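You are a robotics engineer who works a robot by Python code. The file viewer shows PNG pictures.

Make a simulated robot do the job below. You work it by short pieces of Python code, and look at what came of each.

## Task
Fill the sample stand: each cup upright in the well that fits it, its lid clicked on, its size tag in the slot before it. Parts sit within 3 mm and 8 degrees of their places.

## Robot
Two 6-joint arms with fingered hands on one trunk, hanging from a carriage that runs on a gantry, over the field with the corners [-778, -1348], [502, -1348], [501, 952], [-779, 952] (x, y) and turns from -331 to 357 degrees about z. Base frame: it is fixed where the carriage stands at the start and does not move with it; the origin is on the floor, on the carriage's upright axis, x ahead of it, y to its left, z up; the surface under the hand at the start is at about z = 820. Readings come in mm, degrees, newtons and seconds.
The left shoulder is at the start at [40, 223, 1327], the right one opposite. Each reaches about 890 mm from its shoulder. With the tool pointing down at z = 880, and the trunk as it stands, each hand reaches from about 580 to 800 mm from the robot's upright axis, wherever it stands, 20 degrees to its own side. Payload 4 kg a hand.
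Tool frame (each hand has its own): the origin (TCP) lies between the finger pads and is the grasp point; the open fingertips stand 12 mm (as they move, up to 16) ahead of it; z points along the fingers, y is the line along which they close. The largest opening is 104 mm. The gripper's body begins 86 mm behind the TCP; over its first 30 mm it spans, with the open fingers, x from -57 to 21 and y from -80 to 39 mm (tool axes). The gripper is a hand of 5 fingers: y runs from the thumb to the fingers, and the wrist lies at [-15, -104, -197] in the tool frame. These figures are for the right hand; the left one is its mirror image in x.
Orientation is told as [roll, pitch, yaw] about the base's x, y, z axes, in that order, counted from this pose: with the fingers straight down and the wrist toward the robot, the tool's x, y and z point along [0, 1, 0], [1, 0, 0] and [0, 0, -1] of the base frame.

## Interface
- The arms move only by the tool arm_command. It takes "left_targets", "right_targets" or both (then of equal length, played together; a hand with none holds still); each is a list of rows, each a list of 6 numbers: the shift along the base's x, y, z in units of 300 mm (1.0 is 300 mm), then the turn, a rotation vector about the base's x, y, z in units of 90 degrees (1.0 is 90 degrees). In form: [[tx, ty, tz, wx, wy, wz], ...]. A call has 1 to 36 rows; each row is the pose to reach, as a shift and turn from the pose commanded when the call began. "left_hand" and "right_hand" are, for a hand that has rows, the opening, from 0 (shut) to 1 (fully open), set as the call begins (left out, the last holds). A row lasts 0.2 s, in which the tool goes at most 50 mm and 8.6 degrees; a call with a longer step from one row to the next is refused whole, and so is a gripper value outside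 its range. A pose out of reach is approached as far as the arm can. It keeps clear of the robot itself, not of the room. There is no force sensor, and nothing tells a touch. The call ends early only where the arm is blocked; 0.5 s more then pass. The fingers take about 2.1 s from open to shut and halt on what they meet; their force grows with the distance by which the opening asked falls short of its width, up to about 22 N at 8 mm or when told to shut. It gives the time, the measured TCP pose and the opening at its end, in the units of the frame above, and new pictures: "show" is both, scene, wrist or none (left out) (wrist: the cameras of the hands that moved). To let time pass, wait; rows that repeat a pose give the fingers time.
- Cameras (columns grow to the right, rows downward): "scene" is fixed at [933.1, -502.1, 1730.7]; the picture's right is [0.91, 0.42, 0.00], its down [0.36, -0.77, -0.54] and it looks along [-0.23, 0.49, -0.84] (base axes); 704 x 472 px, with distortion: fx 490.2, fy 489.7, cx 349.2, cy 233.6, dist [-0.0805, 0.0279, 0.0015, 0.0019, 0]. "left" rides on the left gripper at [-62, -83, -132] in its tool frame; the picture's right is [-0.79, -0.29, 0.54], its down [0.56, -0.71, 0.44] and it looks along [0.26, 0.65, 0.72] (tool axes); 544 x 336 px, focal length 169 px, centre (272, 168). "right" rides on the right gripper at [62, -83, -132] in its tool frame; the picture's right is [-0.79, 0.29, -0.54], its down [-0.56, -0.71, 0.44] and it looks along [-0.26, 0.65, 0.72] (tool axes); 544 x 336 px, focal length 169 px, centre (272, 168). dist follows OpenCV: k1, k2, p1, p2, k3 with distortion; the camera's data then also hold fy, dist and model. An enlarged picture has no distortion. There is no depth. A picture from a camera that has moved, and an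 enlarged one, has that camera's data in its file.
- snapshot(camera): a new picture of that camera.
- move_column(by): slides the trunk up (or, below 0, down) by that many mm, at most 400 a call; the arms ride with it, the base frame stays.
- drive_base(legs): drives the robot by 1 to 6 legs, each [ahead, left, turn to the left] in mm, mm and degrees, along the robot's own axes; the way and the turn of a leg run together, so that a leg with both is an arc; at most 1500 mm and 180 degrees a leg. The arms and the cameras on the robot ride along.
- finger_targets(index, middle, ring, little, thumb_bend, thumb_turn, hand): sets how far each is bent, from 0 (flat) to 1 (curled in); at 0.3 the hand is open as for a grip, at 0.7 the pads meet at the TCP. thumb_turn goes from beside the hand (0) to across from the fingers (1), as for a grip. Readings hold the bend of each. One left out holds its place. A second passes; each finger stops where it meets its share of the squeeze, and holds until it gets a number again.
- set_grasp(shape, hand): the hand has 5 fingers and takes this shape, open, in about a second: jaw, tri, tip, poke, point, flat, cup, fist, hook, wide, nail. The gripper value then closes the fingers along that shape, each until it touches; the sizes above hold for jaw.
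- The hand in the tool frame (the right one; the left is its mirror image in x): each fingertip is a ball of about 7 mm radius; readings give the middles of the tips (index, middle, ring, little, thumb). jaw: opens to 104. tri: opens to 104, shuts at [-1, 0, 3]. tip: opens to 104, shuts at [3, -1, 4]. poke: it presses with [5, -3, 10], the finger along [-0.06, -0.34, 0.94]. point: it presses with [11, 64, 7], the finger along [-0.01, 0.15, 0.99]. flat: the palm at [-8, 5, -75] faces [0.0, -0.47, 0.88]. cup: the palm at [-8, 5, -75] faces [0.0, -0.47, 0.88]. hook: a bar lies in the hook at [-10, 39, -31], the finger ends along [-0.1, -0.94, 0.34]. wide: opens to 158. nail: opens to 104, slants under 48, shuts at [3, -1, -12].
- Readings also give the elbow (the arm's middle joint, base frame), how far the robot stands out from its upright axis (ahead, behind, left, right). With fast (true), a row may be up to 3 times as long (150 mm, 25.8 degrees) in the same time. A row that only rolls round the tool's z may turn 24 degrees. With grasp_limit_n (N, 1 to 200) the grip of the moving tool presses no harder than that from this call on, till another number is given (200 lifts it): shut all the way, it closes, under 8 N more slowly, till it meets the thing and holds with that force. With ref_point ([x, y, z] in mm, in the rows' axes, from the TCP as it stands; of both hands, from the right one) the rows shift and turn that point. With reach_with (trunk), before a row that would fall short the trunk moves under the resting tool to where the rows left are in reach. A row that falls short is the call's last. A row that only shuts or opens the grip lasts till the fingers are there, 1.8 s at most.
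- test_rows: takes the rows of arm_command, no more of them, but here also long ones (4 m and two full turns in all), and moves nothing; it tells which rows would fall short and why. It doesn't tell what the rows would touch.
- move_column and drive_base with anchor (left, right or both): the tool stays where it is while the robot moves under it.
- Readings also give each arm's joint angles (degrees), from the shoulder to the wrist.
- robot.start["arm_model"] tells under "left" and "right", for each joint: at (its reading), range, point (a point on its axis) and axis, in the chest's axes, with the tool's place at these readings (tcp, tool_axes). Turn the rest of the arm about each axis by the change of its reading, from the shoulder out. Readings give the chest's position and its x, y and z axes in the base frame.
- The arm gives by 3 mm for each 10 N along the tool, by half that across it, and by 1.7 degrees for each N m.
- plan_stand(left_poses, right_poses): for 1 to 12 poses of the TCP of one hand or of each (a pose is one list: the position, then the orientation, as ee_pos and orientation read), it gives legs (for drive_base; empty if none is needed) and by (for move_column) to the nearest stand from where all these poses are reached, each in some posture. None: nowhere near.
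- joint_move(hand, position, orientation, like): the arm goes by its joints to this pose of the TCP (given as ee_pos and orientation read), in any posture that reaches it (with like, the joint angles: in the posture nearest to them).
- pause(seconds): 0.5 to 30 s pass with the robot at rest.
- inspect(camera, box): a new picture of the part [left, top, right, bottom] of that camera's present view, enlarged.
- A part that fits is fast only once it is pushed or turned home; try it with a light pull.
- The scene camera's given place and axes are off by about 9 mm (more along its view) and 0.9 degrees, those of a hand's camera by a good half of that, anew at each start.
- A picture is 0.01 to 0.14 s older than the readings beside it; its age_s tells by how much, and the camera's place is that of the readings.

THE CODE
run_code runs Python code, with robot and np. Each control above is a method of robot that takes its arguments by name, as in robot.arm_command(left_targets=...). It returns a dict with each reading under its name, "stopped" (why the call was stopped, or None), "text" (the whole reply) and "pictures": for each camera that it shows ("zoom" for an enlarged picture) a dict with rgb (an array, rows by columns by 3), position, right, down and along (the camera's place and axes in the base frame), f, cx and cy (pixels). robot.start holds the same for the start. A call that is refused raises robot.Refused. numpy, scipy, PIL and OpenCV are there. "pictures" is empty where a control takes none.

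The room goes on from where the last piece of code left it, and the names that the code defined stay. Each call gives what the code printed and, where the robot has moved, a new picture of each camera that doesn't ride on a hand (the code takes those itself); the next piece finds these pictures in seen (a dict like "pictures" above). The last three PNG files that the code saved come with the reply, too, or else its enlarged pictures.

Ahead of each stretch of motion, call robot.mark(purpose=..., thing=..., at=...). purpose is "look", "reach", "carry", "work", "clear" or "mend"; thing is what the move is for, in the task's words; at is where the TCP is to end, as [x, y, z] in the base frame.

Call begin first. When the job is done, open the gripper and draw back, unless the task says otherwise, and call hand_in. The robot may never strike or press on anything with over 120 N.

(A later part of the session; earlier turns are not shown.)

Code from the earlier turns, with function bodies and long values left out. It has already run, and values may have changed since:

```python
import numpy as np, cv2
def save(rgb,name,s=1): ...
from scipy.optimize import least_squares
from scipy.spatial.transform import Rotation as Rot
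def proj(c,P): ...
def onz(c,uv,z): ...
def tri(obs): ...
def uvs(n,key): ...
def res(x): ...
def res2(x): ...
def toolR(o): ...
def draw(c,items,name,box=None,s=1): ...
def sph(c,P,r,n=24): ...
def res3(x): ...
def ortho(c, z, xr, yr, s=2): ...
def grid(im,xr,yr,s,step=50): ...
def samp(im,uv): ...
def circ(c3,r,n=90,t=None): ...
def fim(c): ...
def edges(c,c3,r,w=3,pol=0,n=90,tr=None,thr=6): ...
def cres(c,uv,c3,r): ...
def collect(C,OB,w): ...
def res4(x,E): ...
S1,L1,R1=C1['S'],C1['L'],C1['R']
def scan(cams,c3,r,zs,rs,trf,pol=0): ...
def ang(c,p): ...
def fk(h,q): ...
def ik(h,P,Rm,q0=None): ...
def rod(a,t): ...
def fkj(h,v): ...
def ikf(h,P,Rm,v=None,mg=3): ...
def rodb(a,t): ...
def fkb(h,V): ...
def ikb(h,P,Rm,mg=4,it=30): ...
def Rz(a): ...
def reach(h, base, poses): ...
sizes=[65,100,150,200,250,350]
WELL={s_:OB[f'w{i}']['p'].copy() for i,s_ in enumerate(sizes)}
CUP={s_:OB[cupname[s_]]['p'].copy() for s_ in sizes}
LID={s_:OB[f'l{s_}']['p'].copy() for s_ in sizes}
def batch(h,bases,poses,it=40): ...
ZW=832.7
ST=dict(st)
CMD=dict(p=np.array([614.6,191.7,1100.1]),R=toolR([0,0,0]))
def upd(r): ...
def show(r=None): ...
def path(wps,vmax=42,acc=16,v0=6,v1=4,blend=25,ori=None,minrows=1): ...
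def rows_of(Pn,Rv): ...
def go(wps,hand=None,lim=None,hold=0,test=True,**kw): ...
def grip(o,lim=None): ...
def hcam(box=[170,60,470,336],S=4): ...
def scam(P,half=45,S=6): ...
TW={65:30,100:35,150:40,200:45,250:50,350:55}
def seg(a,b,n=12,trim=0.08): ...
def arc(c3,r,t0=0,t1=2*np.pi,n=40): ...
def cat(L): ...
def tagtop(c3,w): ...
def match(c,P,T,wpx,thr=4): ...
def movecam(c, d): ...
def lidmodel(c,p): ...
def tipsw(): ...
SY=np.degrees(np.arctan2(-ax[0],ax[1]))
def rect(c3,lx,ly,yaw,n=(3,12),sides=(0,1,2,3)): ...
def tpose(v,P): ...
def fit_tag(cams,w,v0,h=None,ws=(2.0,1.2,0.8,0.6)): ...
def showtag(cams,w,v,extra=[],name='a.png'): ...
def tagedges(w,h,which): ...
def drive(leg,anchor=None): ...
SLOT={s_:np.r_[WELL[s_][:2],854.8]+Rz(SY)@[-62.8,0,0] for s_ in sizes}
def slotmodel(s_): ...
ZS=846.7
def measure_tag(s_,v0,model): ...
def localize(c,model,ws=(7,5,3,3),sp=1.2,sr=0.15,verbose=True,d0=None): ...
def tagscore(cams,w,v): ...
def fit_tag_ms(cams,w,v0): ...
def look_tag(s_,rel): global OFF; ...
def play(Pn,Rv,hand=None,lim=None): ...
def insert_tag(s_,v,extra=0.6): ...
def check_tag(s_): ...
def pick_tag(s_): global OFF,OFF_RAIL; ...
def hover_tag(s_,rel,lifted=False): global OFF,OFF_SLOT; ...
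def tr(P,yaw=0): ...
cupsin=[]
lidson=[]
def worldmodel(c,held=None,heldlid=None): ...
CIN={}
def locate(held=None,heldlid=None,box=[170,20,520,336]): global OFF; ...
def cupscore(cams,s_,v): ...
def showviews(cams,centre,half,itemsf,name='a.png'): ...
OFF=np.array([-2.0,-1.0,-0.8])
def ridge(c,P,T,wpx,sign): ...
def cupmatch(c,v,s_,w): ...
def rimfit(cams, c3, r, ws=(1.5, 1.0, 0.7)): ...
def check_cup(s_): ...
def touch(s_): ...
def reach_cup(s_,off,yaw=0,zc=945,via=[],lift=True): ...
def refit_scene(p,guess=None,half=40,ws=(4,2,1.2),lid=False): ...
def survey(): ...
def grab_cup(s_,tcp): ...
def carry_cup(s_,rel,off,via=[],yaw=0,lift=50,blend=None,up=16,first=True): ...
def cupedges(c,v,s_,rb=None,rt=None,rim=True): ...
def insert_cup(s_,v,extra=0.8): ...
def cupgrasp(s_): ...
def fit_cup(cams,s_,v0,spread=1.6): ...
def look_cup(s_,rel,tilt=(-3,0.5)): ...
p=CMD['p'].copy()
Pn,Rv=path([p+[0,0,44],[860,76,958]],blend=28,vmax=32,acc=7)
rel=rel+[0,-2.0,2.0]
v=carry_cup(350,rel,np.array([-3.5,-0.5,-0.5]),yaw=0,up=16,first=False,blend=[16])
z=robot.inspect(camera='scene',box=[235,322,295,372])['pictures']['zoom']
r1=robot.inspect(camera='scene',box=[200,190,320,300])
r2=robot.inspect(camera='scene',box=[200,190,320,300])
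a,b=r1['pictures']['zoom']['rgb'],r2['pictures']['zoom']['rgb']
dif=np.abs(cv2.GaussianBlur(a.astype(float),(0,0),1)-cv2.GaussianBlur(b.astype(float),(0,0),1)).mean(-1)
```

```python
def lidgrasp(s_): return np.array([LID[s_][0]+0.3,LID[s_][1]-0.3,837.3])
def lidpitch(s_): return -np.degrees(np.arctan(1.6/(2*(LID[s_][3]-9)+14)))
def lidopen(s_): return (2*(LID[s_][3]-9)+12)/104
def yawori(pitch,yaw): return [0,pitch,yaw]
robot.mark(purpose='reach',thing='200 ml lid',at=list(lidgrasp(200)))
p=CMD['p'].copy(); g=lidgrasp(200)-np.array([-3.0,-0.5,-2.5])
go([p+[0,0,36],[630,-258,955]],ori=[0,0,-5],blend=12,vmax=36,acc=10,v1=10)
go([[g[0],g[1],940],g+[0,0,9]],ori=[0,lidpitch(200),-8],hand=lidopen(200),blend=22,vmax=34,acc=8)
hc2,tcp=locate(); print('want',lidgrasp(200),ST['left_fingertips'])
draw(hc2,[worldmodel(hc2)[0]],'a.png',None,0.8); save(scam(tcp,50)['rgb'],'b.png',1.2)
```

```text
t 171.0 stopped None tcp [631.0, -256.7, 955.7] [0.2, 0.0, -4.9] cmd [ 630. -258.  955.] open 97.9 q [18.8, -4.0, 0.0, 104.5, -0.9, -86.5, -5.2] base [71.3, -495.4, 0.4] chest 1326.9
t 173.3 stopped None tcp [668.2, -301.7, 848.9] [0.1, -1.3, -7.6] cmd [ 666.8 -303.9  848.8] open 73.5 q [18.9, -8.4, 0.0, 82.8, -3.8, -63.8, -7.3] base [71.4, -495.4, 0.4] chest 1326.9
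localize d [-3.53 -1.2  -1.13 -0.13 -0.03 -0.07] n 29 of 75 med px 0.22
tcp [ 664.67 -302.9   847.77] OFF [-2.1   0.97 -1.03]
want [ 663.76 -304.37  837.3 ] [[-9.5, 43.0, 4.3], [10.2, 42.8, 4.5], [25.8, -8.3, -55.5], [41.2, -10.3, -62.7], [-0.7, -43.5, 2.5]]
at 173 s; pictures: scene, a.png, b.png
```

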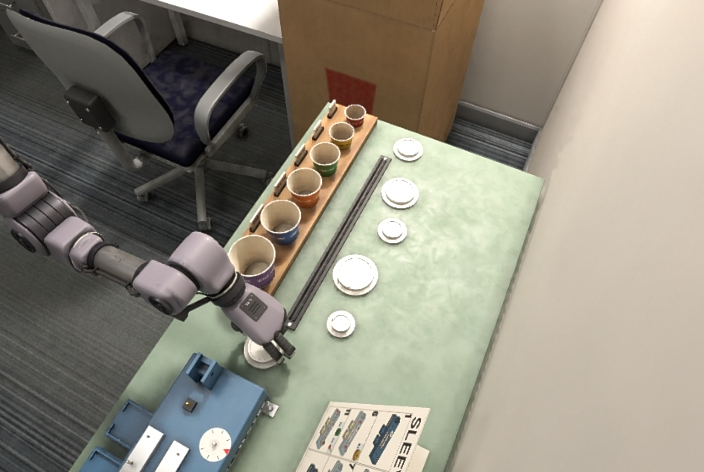

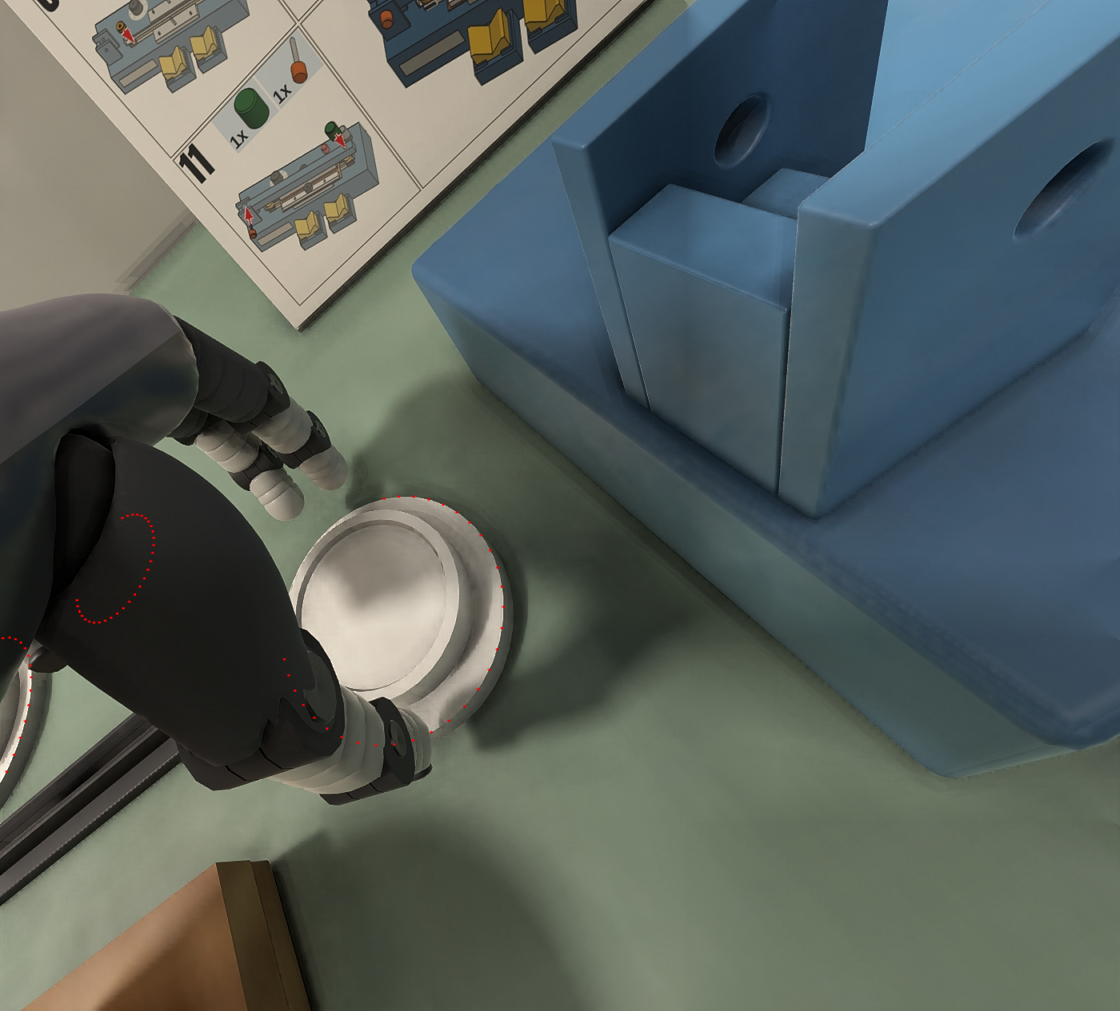

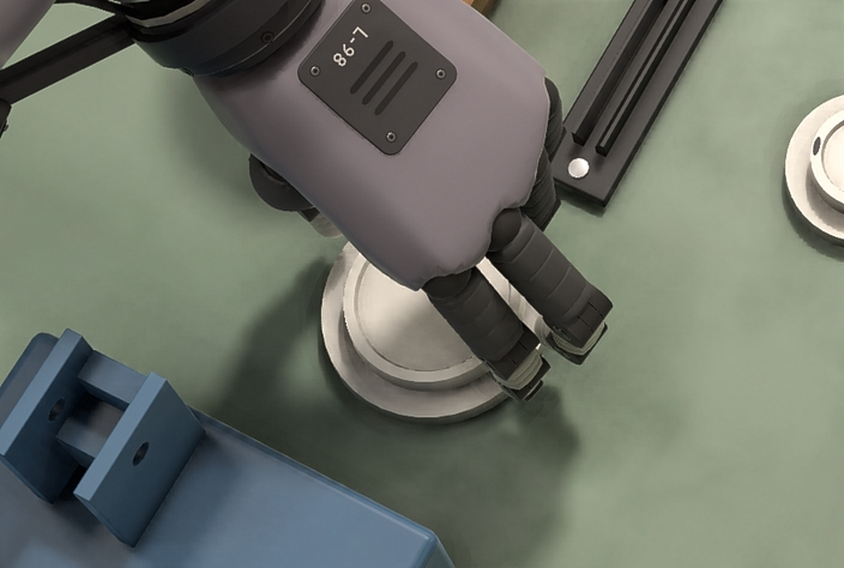

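```python
def lidmodel(c,p):
    a=ang(c,p); return cat([arc(p[:3],p[3],a+0.9,a+2*np.pi-0.9,30),arc(p[:3]+[0,0,9.8],p[3]-9.05,a+1.2,a+2*np.pi-1.2,24)])
hc2,tcp=locate()
g=lidgrasp(200)-OFF
go([g],vmax=6,acc=5,v0=3,v1=2)
hc2,tcp=locate(); 
grip(0,lim=8)
hcG=hcam([200,90,400,280],4); save(hcG['rgb'],'a.png',1.3)
```

```text
localize d [-3.62 -1.04 -0.96 -0.17 -0.03 -0.09] n 45 of 128 med px 0.13
tcp [ 664.58 -302.74  847.94] OFF [-2.19  1.13 -0.86]
t 174.2 stopped None tcp [666.6, -305.1, 839.4] [0.1, -1.3, -7.6] cmd [ 665.9 -305.5  838.2] open 73.5 q [18.4, -8.6, 0.0, 81.6, -3.9, -62.1, -7.2] base [71.4, -495.4, 0.4] chest 1326.9
localize d [-3.92 -1.6  -1.51 -0.15 -0.01  0.01] n 41 of 118 med px 0.26
tcp [ 662.68 -306.7   837.89] OFF [-3.27 -1.2  -0.27]
t 175.3 stopped None tcp [666.7, -305.3, 839.6] [0.1, -1.3, -7.6] cmd [ 665.9 -305.5  838.2] open 58.2 q [18.4, -8.6, 0.0, 81.6, -4.0, -62.1, -7.2] base [71.4, -495.4, 0.4] chest 1326.9
 tips [[-8.7, 35.3, 3.9], [10.4, 36.6, 4.1], [25.8, -8.3, -55.5], [41.2, -10.3, -62.7], [0.3, -36.6, 3.4]]
at 175 s; pictures: scene, a.png
```

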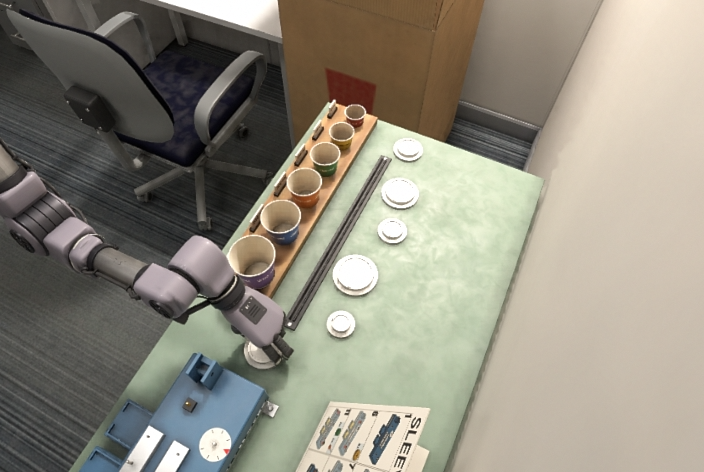

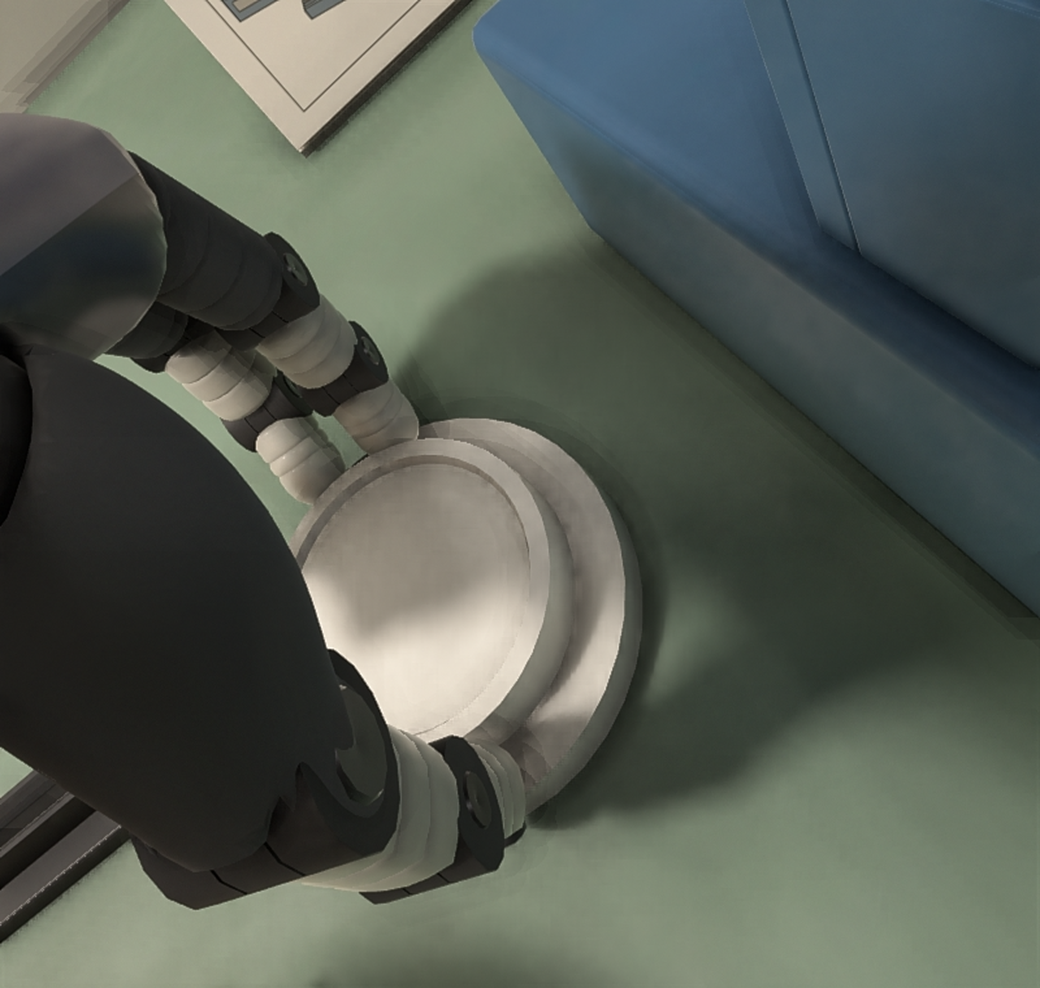

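```python
def lidedges(c,v,s_):
    R_=LID[s_][3]; Q=Rot.from_rotvec(np.radians([v[3],v[4],0])).as_matrix(); cl=Q.T@(c['position']-v[:3]); a=np.arctan2(cl[1],cl[0])
    P,T=cat([arc([0,0,0],R_,a-2.3,a+2.3,44),arc([0,0,-7.8],R_,a-1.3,a+1.3,22),arc([0,0,9.8],R_-9.05,a-2.0,a+2.0,32),arc([0,0,9.8],R_-12.45,a+1.7,a+2*np.pi-1.7,22)])
    return P@Q.T+v[:3],T@Q.T
def fit_lid(cams,s_,v0,starts=None):
    v0=np.array(v0,float); out=[]
    for c in cams.values(): fim(c)
    for st_ in starts or ([0,0,0],[1.5,0,0],[-1.5,0,0],[0,1.5,0],[0,-1.5,0],[0,0,1.5],[0,0,-1.5],[0,0,3],[0,0,-3]):
        v=v0+np.r_[st_,0,0]
        for wmm in (1.6,1.0,0.7):
            M=[]
            for c in cams.values():
                pxmm=c['f']/np.linalg.norm(v[:3]-c['position']); M.append([c,pxmm]+list(match(c,*lidedges(c,v,s_),max(wmm*pxmm,2),2.0)))
            def err(v): return np.concatenate([((proj(c,lidedges(c,v,s_)[0])-q)*n).sum(1)[ok]/pxmm for c,pxmm,q,n,ok in M])
            def f(v):
                e=err(v)/(wmm/3); return np.r_[np.sign(e)*np.sqrt(np.log1p(e*e)),(v-v0)/[4,4,4,3,3]]
            v=least_squares(f,v,max_nfev=8).x
        out.append(((1/(1+(err(v)/0.25)**2)).sum(),v))
    out.sort(key=lambda a:-a[0]); print('scores',[round(o[0]) for o in out]); return out[0][1]
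def look_lid(s_,rel=None,v0=None,name='a.png'):
    hc2,tcp=locate(heldlid=s_); b0=tcp+rel if v0 is None else np.array(v0[:3]); sc_=scam(b0,18+LID[s_][3]*0.45); cams=dict(H=hc2,S=sc_)
    v=fit_lid(cams,s_,np.r_[b0,0,0]); print('lid',v,'rim',CIN[s_],'lid-rim',v[:3]-CIN[s_],'rel',v[:3]-tcp)
    showviews(cams,v[:3]-[0,0,8],25+LID[s_][3],lambda c:[lidedges(c,v,s_)[0]],name); return v,v[:3]-tcp,cams
def worldmodel(c,held=None,heldlid=None):
    L=[rect(np.r_[SLOT[s_][:2]-[0.3,0.2],881.2],4,TW[s_],SY,n=(2,8)) for s_ in sizes]
    L+=[lidmodel(c,LID[s_]) for s_ in sizes if s_ not in lidson and s_!=heldlid]
    L+=[arc(CIN[s_][:3],CUP[s_][3],n=30) for s_ in cupsin if s_ not in lidson and s_!=heldlid]
    L+=[lidmodel(c,LON[s_]) for s_ in lidson if s_!=heldlid]
    L+=STATIC
    return cat(L)
LON={}
# static straight edges: stand top outline and the rail's foot, refined on the first pictures
def refine_line(a,b,cs,free,n=30,ws=(5,3,2)):
    a,b=np.array(a,float),np.array(b,float); u=np.zeros(2); e=np.array(free,float)
    for w in ws:
        M=[(c,)+match(c,*seg(a+u[0]*e,b+u[1]*e,n),w) for c in cs]
        def f(u):
            r=np.concatenate([((proj(c,seg(a+u[0]*e,b+u[1]*e,n)[0])-q)*nn).sum(1)[ok] for c,q,nn,ok in M]); return np.r_[np.sign(r)*np.sqrt(np.log1p(r*r)),u/2]
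        u=least_squares(f,u).x
    print(a+u[0]*e,b+u[1]*e,np.median(np.abs(f(u))).round(2)); return seg(a+u[0]*e,b+u[1]*e,n,0.02)
STATIC=[refine_line([624.3,-235,ZS],[619,322,ZS],[S1,L1,R1],[1,0,0],50),refine_line([503,-236.5,ZS],[497.6,321,ZS],[S1,L1,R1],[1,0,0],50),refine_line([503,-236.6,ZS],[624.3,-235.5,ZS],[S1,R1],[0,1,0],16)]
rel=np.array([-0.3,0.8,826.5-837.9])
robot.mark(purpose='carry',thing='200 ml lid',at=list(CIN[200]+[0,0,14]))
off=np.array([-3,-1,-1.2]); tgt=CIN[200]+[0,0,13.5]-rel-off; p=CMD['p'].copy()
go([p+[0,0,70],[700,-150,955],tgt+[0,0,20],tgt],ori=[0,lidpitch(200),0],blend=[50,70,18],vmax=38,acc=8)
v,rel,cams=look_lid(200,rel)
```

```text
[ 624.57 -235.    846.7 ] [619.36 322.   846.7 ] 0.24
[ 502.77 -236.5   846.7 ] [496.9 321.  846.7] 0.25
[ 503.   -236.75  846.7 ] [ 624.3 -235.6  846.7] 0.24
t 178.9 stopped None tcp [581.5, 29.4, 930.9] [0.0, -1.1, 0.3] cmd [580.5  27.9 931.3] open 55.1 q [3.9, 48.4, 0.0, 95.7, 45.6, -59.6, 5.2] base [71.4, -495.4, 0.4] chest 1326.9
localize d [-3.11 -0.71 -2.2  -0.05 -0.12 -0.01] n 359 of 514 med px 0.48
tcp [578.39  28.69 928.7 ] OFF [-2.13  0.84 -2.63]
scores [119, 117, 116, 95, 84, 81, 79, 76, 72]
lid [579.69  29.2  919.41  -0.65   0.2 ] rim [577.22  27.66 905.23] lid-rim [ 2.46  1.54 14.17] rel [ 1.3   0.5  -9.29]
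at 179 s; pictures: scene, a.png
```

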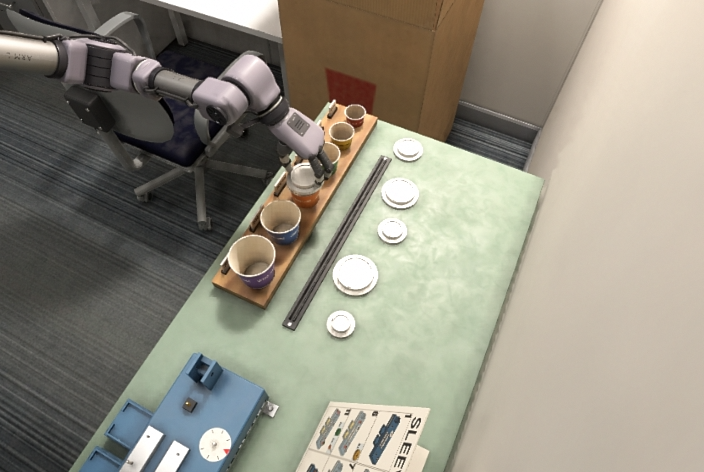

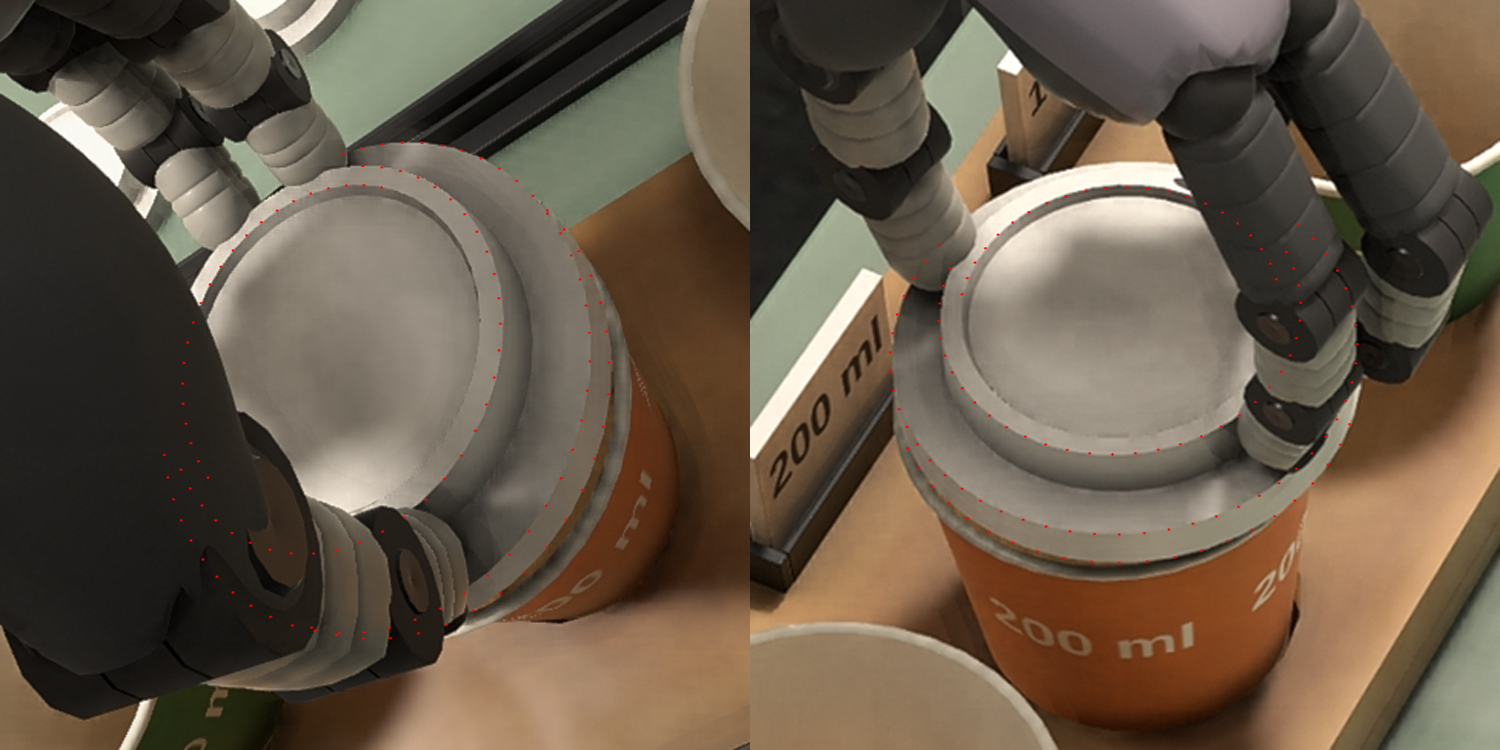

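```python
CIN[200]=np.array([577.1,27.9,904.8])
def set_lid(s_,v,zrel,rows=(0.45,0.8,1.0)):
    b=v[:3].copy(); tcp=CMD['p']+OFF; c=CIN[s_]
    Q=Rot.from_rotvec(np.radians([v[3],v[4],0])).as_matrix().T; rv=Rot.from_matrix(Q).as_rotvec(); arm=Q@(tcp-b)
    z1=min(b[2]-0.5,c[2]+11); zE=c[2]+zrel
    Pn=[tcp+0.75*(np.r_[c[:2],b[2]]+arm-tcp)+[0,0,(z1-b[2])*0.4],np.r_[c[:2],z1]+arm]+[np.r_[c[:2],z1+(zE-z1)*f_]+arm for f_ in rows]
    play(np.array(Pn)-OFF,np.array([rv*0.75]+[rv]*(len(Pn)-1)))
set_lid(200,v,3.0)
print(ST['left_fingertips'])
v,rel2,cams=look_lid(200,rel)
```

```text
t 180.2 stopped None tcp [578.9, 26.7, 919.2] [0.7, -1.5, 0.2] cmd [577.9  26.5 919.7] open 55.1 q [3.1, 47.1, 0.0, 95.4, 43.8, -58.5, 4.8] base [71.4, -495.4, 0.4] chest 1326.9
[[-8.7, 34.7, 4.1], [9.5, 34.3, 4.8], [27.2, -5.0, -66.3], [42.7, -7.4, -70.8], [0.4, -35.0, 3.0]]
localize d [-2.16  0.01 -0.87 -0.11 -0.16  0.01] n 353 of 503 med px 0.5
tcp [576.74  26.71 918.33] OFF [-1.17  0.26 -1.39]
scores [126, 124, 124, 124, 124, 123, 123, 122, 117]
lid [577.73  27.67 908.76  -0.72   0.08] rim [577.1  27.9 904.8] lid-rim [ 0.63 -0.23  3.96] rel [ 1.    0.96 -9.57]
at 180 s; pictures: scene, a.png
```

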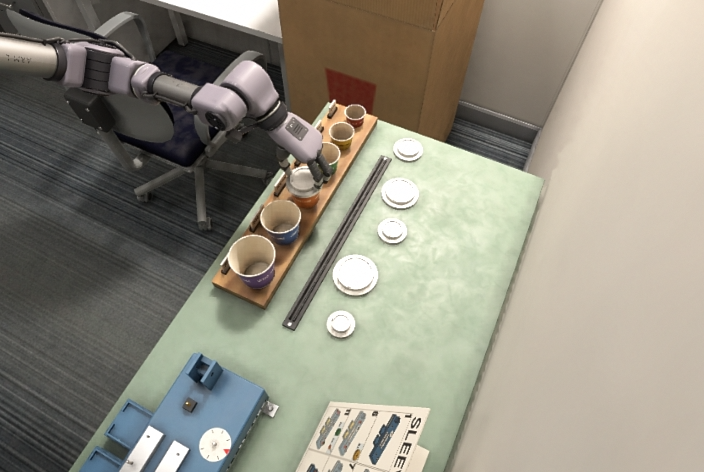

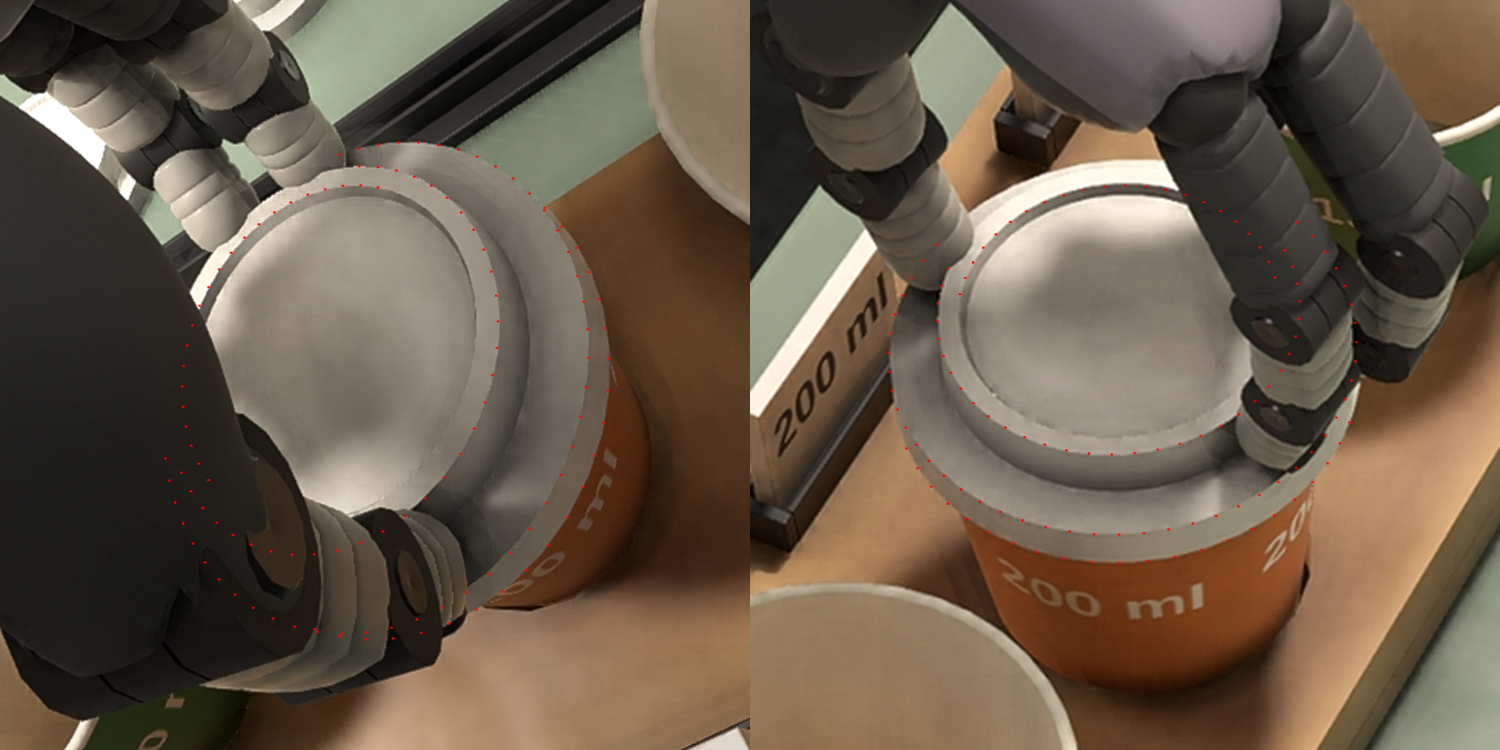

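```python
def nudge(dzs,dxy=(0,0),hand=None,lim=None):
    p=CMD['p'].copy(); n=len(dzs)
    play(np.array([p+[dxy[0]*min(1,(i+1)/2),dxy[1]*min(1,(i+1)/2),dz] for i,dz in enumerate(dzs)]),np.zeros((n,3)),hand,lim)
nudge([-2,-4])
print(ST['left_fingertips'])
v,rel2,cams=look_lid(200,v0=v-[0,0,1,0,0])
```

```text
t 180.9 stopped None tcp [580.1, 28.3, 919.2] [0.7, -1.5, 0.1] cmd [577.9  26.5 915.7] open 55.1 q [3.3, 46.9, 0.0, 95.1, 43.7, -58.5, 4.5] base [71.3, -495.4, 0.4] chest 1327.1
[[-8.7, 34.7, 4.1], [10.1, 33.5, 3.5], [27.2, -5.0, -66.3], [42.7, -7.4, -70.8], [0.0, -37.0, 3.0]]
localize d [-2.21 -0.81 -2.07 -0.06 -0.04 -0.07] n 349 of 503 med px 0.48
tcp [577.89  27.49 917.13] OFF [-0.02  1.04  1.41]
scores [126, 126, 126, 126, 126, 125, 125, 81, 75]
lid [578.07  28.   908.34  -1.03   0.2 ] rim [577.1  27.9 904.8] lid-rim [0.97 0.1  3.54] rel [ 0.18  0.51 -8.78]
at 181 s; pictures: scene, a.png
```

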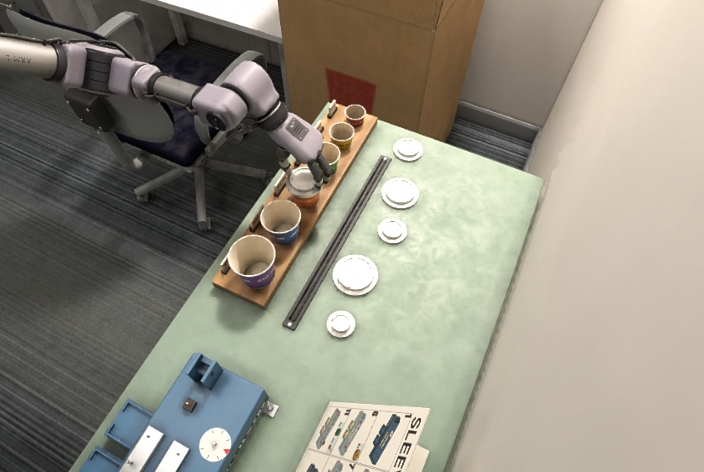

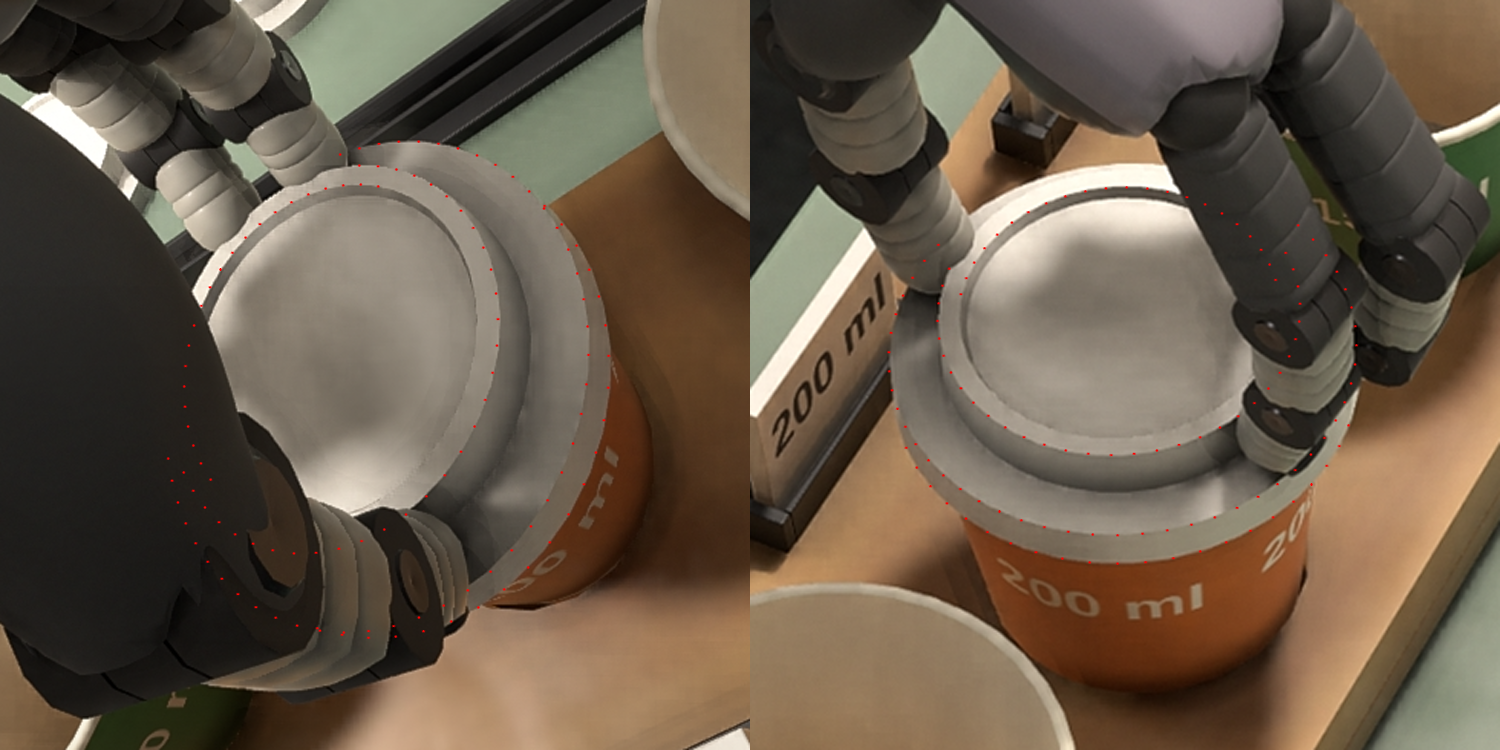

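```python
def cupheight(s_,cams,v):
    # how far the cup's label stands above its seated place, from the scene picture taken before the pull
    pass
Sb=scam(CIN[200]-[0,0,30],36)
nudge([-2,-2,1,5,8.5,10])
v2,rel2,cams=look_lid(200,v0=v+[-0.5,-0.3,5,0,0])
Sa=scam(CIN[200]-[0,0,30],36)
save(np.hstack([Sb['rgb'][:,150:560],Sa['rgb'][:,150:560]]),'b.png',2)
```

```text
t 182.3 stopped None tcp [579.4, 26.5, 926.7] [0.6, -1.5, 0.3] cmd [577.9  26.5 925.7] open 54.7 q [3.0, 47.9, 0.0, 96.2, 44.2, -58.9, 5.6] base [71.4, -495.4, 0.4] chest 1326.9
localize d [-3.69 -1.41 -1.61 -0.12 -0.14 -0.  ] n 347 of 510 med px 0.49
tcp [575.71  25.09 925.09] OFF [-2.2  -1.37 -0.62]
scores [112, 112, 112, 112, 111, 110, 109, 108, 105]
lid [577.19  27.37 914.09   0.17  -0.14] rim [577.1  27.9 904.8] lid-rim [ 0.09 -0.53  9.29] rel [  1.48   2.29 -11.  ]
at 182 s; pictures: scene, a.png, b.png
```

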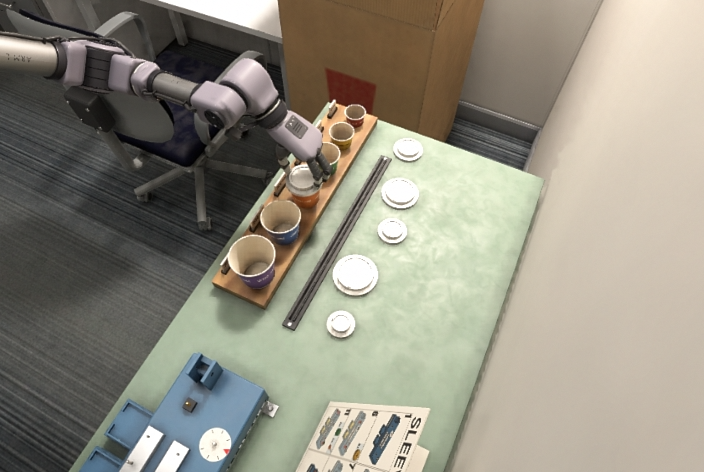

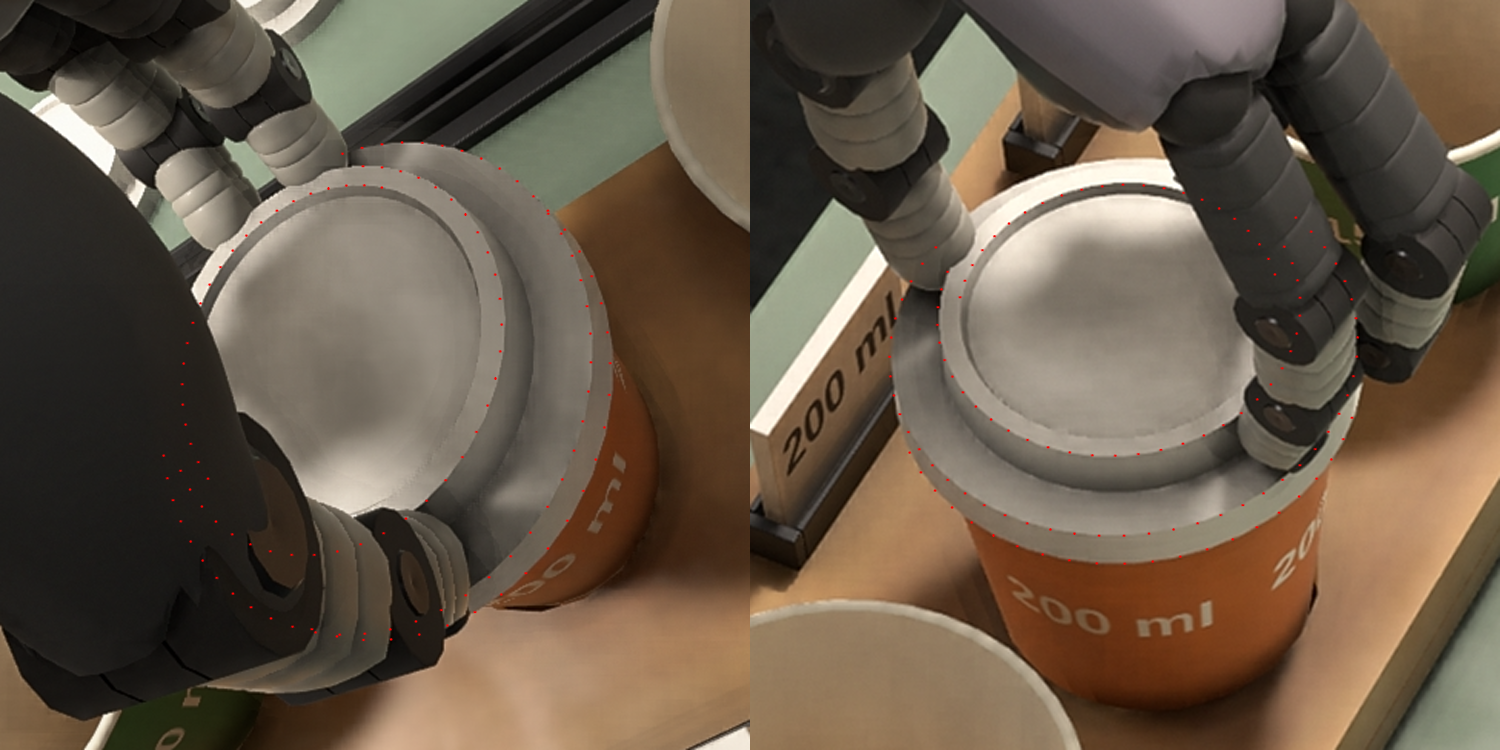

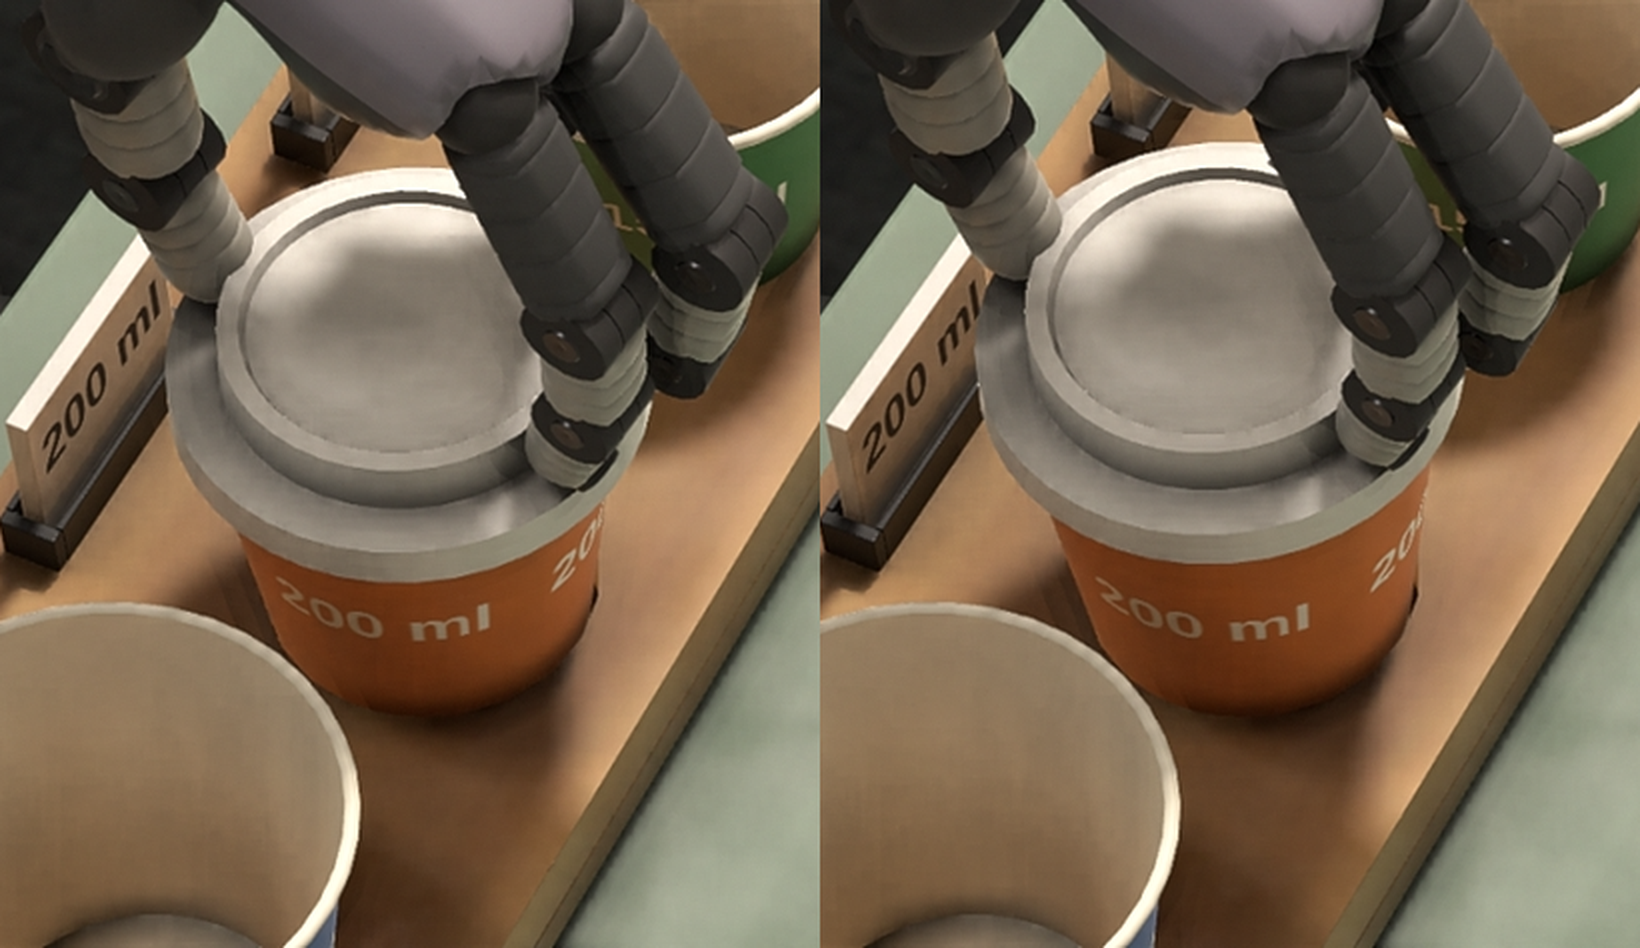

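```python
hn=hcam([200,90,400,280],4); a=hcG['rgb'][280:680,150:550]; b=hn['rgb'][280:680,150:550]; save(np.hstack([a,b,a//2+b//2]),'c.png',1.4)
robot.mark(purpose='work',thing='200 ml lid',at=list(CIN[200]+[0,0,13]))
nudge([4,4.5,0,-5,-9,-12.5,-15.5,-15.5],dxy=(-0.3,0.3))
print(ST['left_fingertips'])
v,rel2,cams=look_lid(200,v0=np.r_[CIN[200]+[0.5,0,3],0,0])
```

```text
t 184.0 stopped None tcp [581.7, 28.9, 918.5] [0.7, -1.5, 0.2] cmd [577.6  26.8 910.2] open 54.5 q [3.6, 46.5, 0.0, 94.8, 43.6, -58.5, 4.1] base [71.3, -495.4, 0.4] chest 1327.2
[[-9.2, 34.0, 3.8], [10.1, 33.5, 3.5], [27.2, -5.0, -66.3], [42.7, -7.4, -70.8], [0.1, -35.9, 3.0]]
localize d [-3.5  -1.11 -1.18 -0.11 -0.26 -0.09] n 340 of 502 med px 0.34
tcp [578.2   27.79 917.32] OFF [0.6  1.03 7.1 ]
scores [143, 143, 142, 142, 142, 102, 98, 73, 71]
lid [578.27  28.75 907.03  -1.     0.31] rim [577.1  27.9 904.8] lid-rim [1.17 0.85 2.23] rel [  0.06   0.96 -10.28]
at 184 s; pictures: scene, c.png, a.png
```

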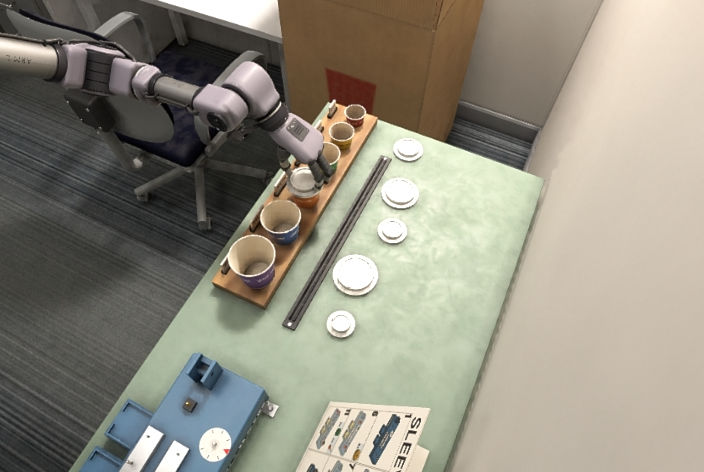

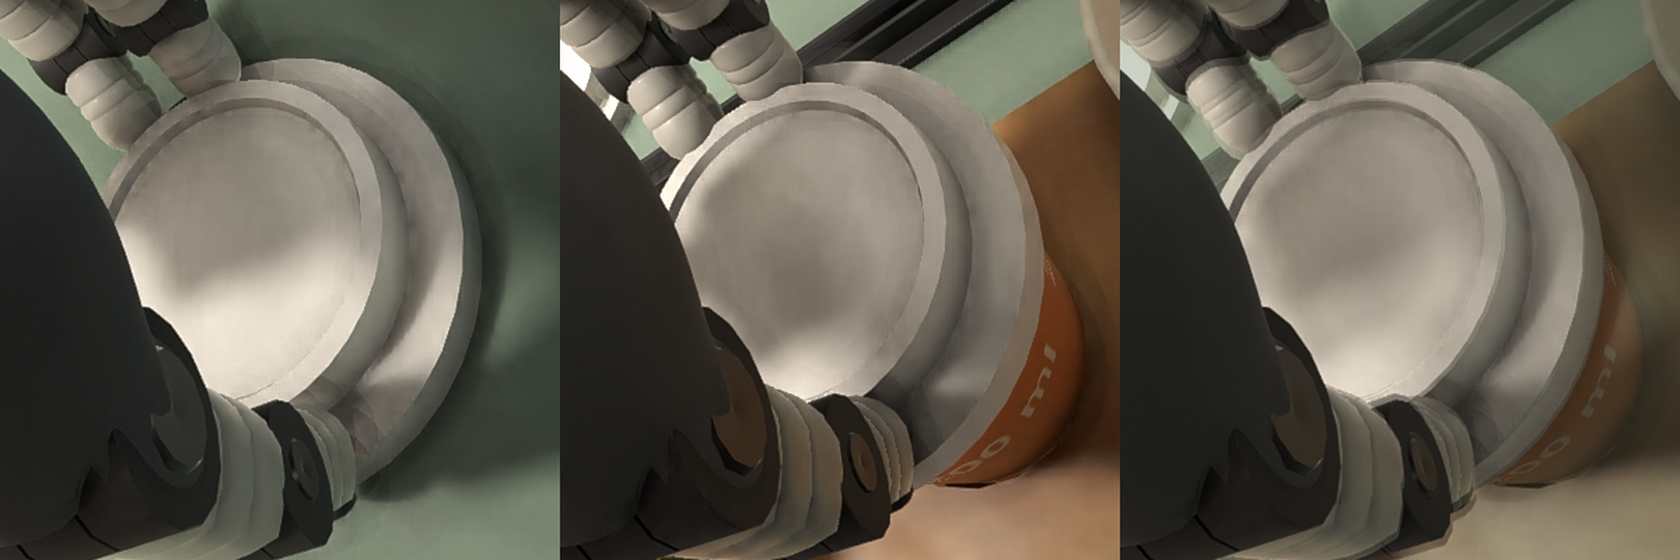

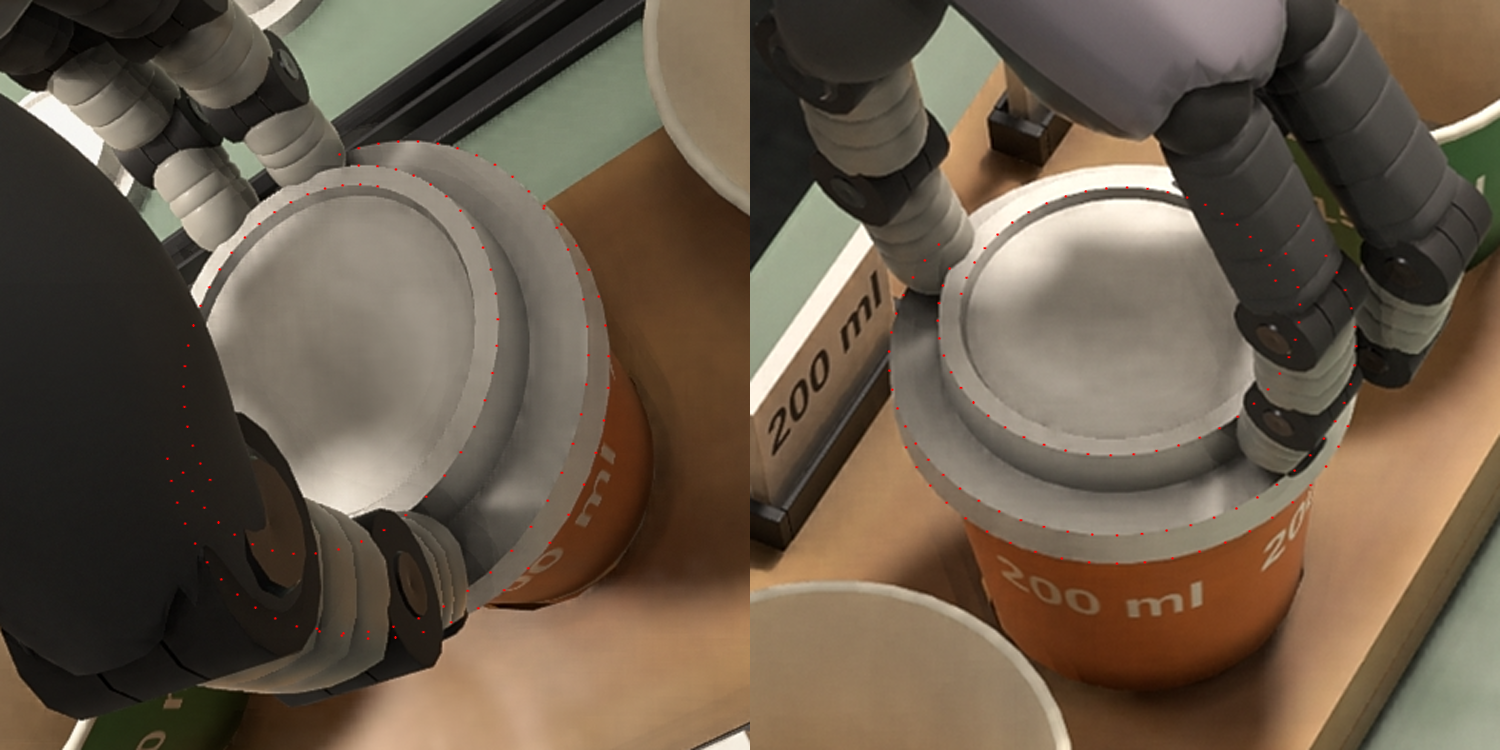

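```python
Sb=scam(CIN[200]-[0,0,30],36)
nudge([4,9,12.5,14])
v2,rel2,cams=look_lid(200,v0=np.r_[CIN[200]+[0,0,7.5],0,0])
Sa=scam(CIN[200]-[0,0,30],36)
save(np.hstack([Sb['rgb'][:,150:560],Sa['rgb'][:,150:560]]),'b.png',2)
```

```text
t 185.0 stopped None tcp [577.8, 28.2, 924.2] [0.7, -1.4, 0.2] cmd [577.6  26.8 924.2] open 54.3 q [2.9, 47.7, 0.0, 96.0, 44.1, -58.7, 5.3] base [71.4, -495.4, 0.4] chest 1326.8
localize d [-3.08 -0.74 -2.27 -0.17 -0.24  0.06] n 349 of 509 med px 0.48
tcp [574.72  27.46 921.93] OFF [-2.89  0.7  -2.29]
scores [118, 111, 110, 110, 109, 109, 109, 109, 90]
lid [577.4   27.89 911.35  -2.35   0.26] rim [577.1  27.9 904.8] lid-rim [ 0.3  -0.01  6.55] rel [  2.69   0.43 -10.57]
at 185 s; pictures: scene, a.png, b.png
```

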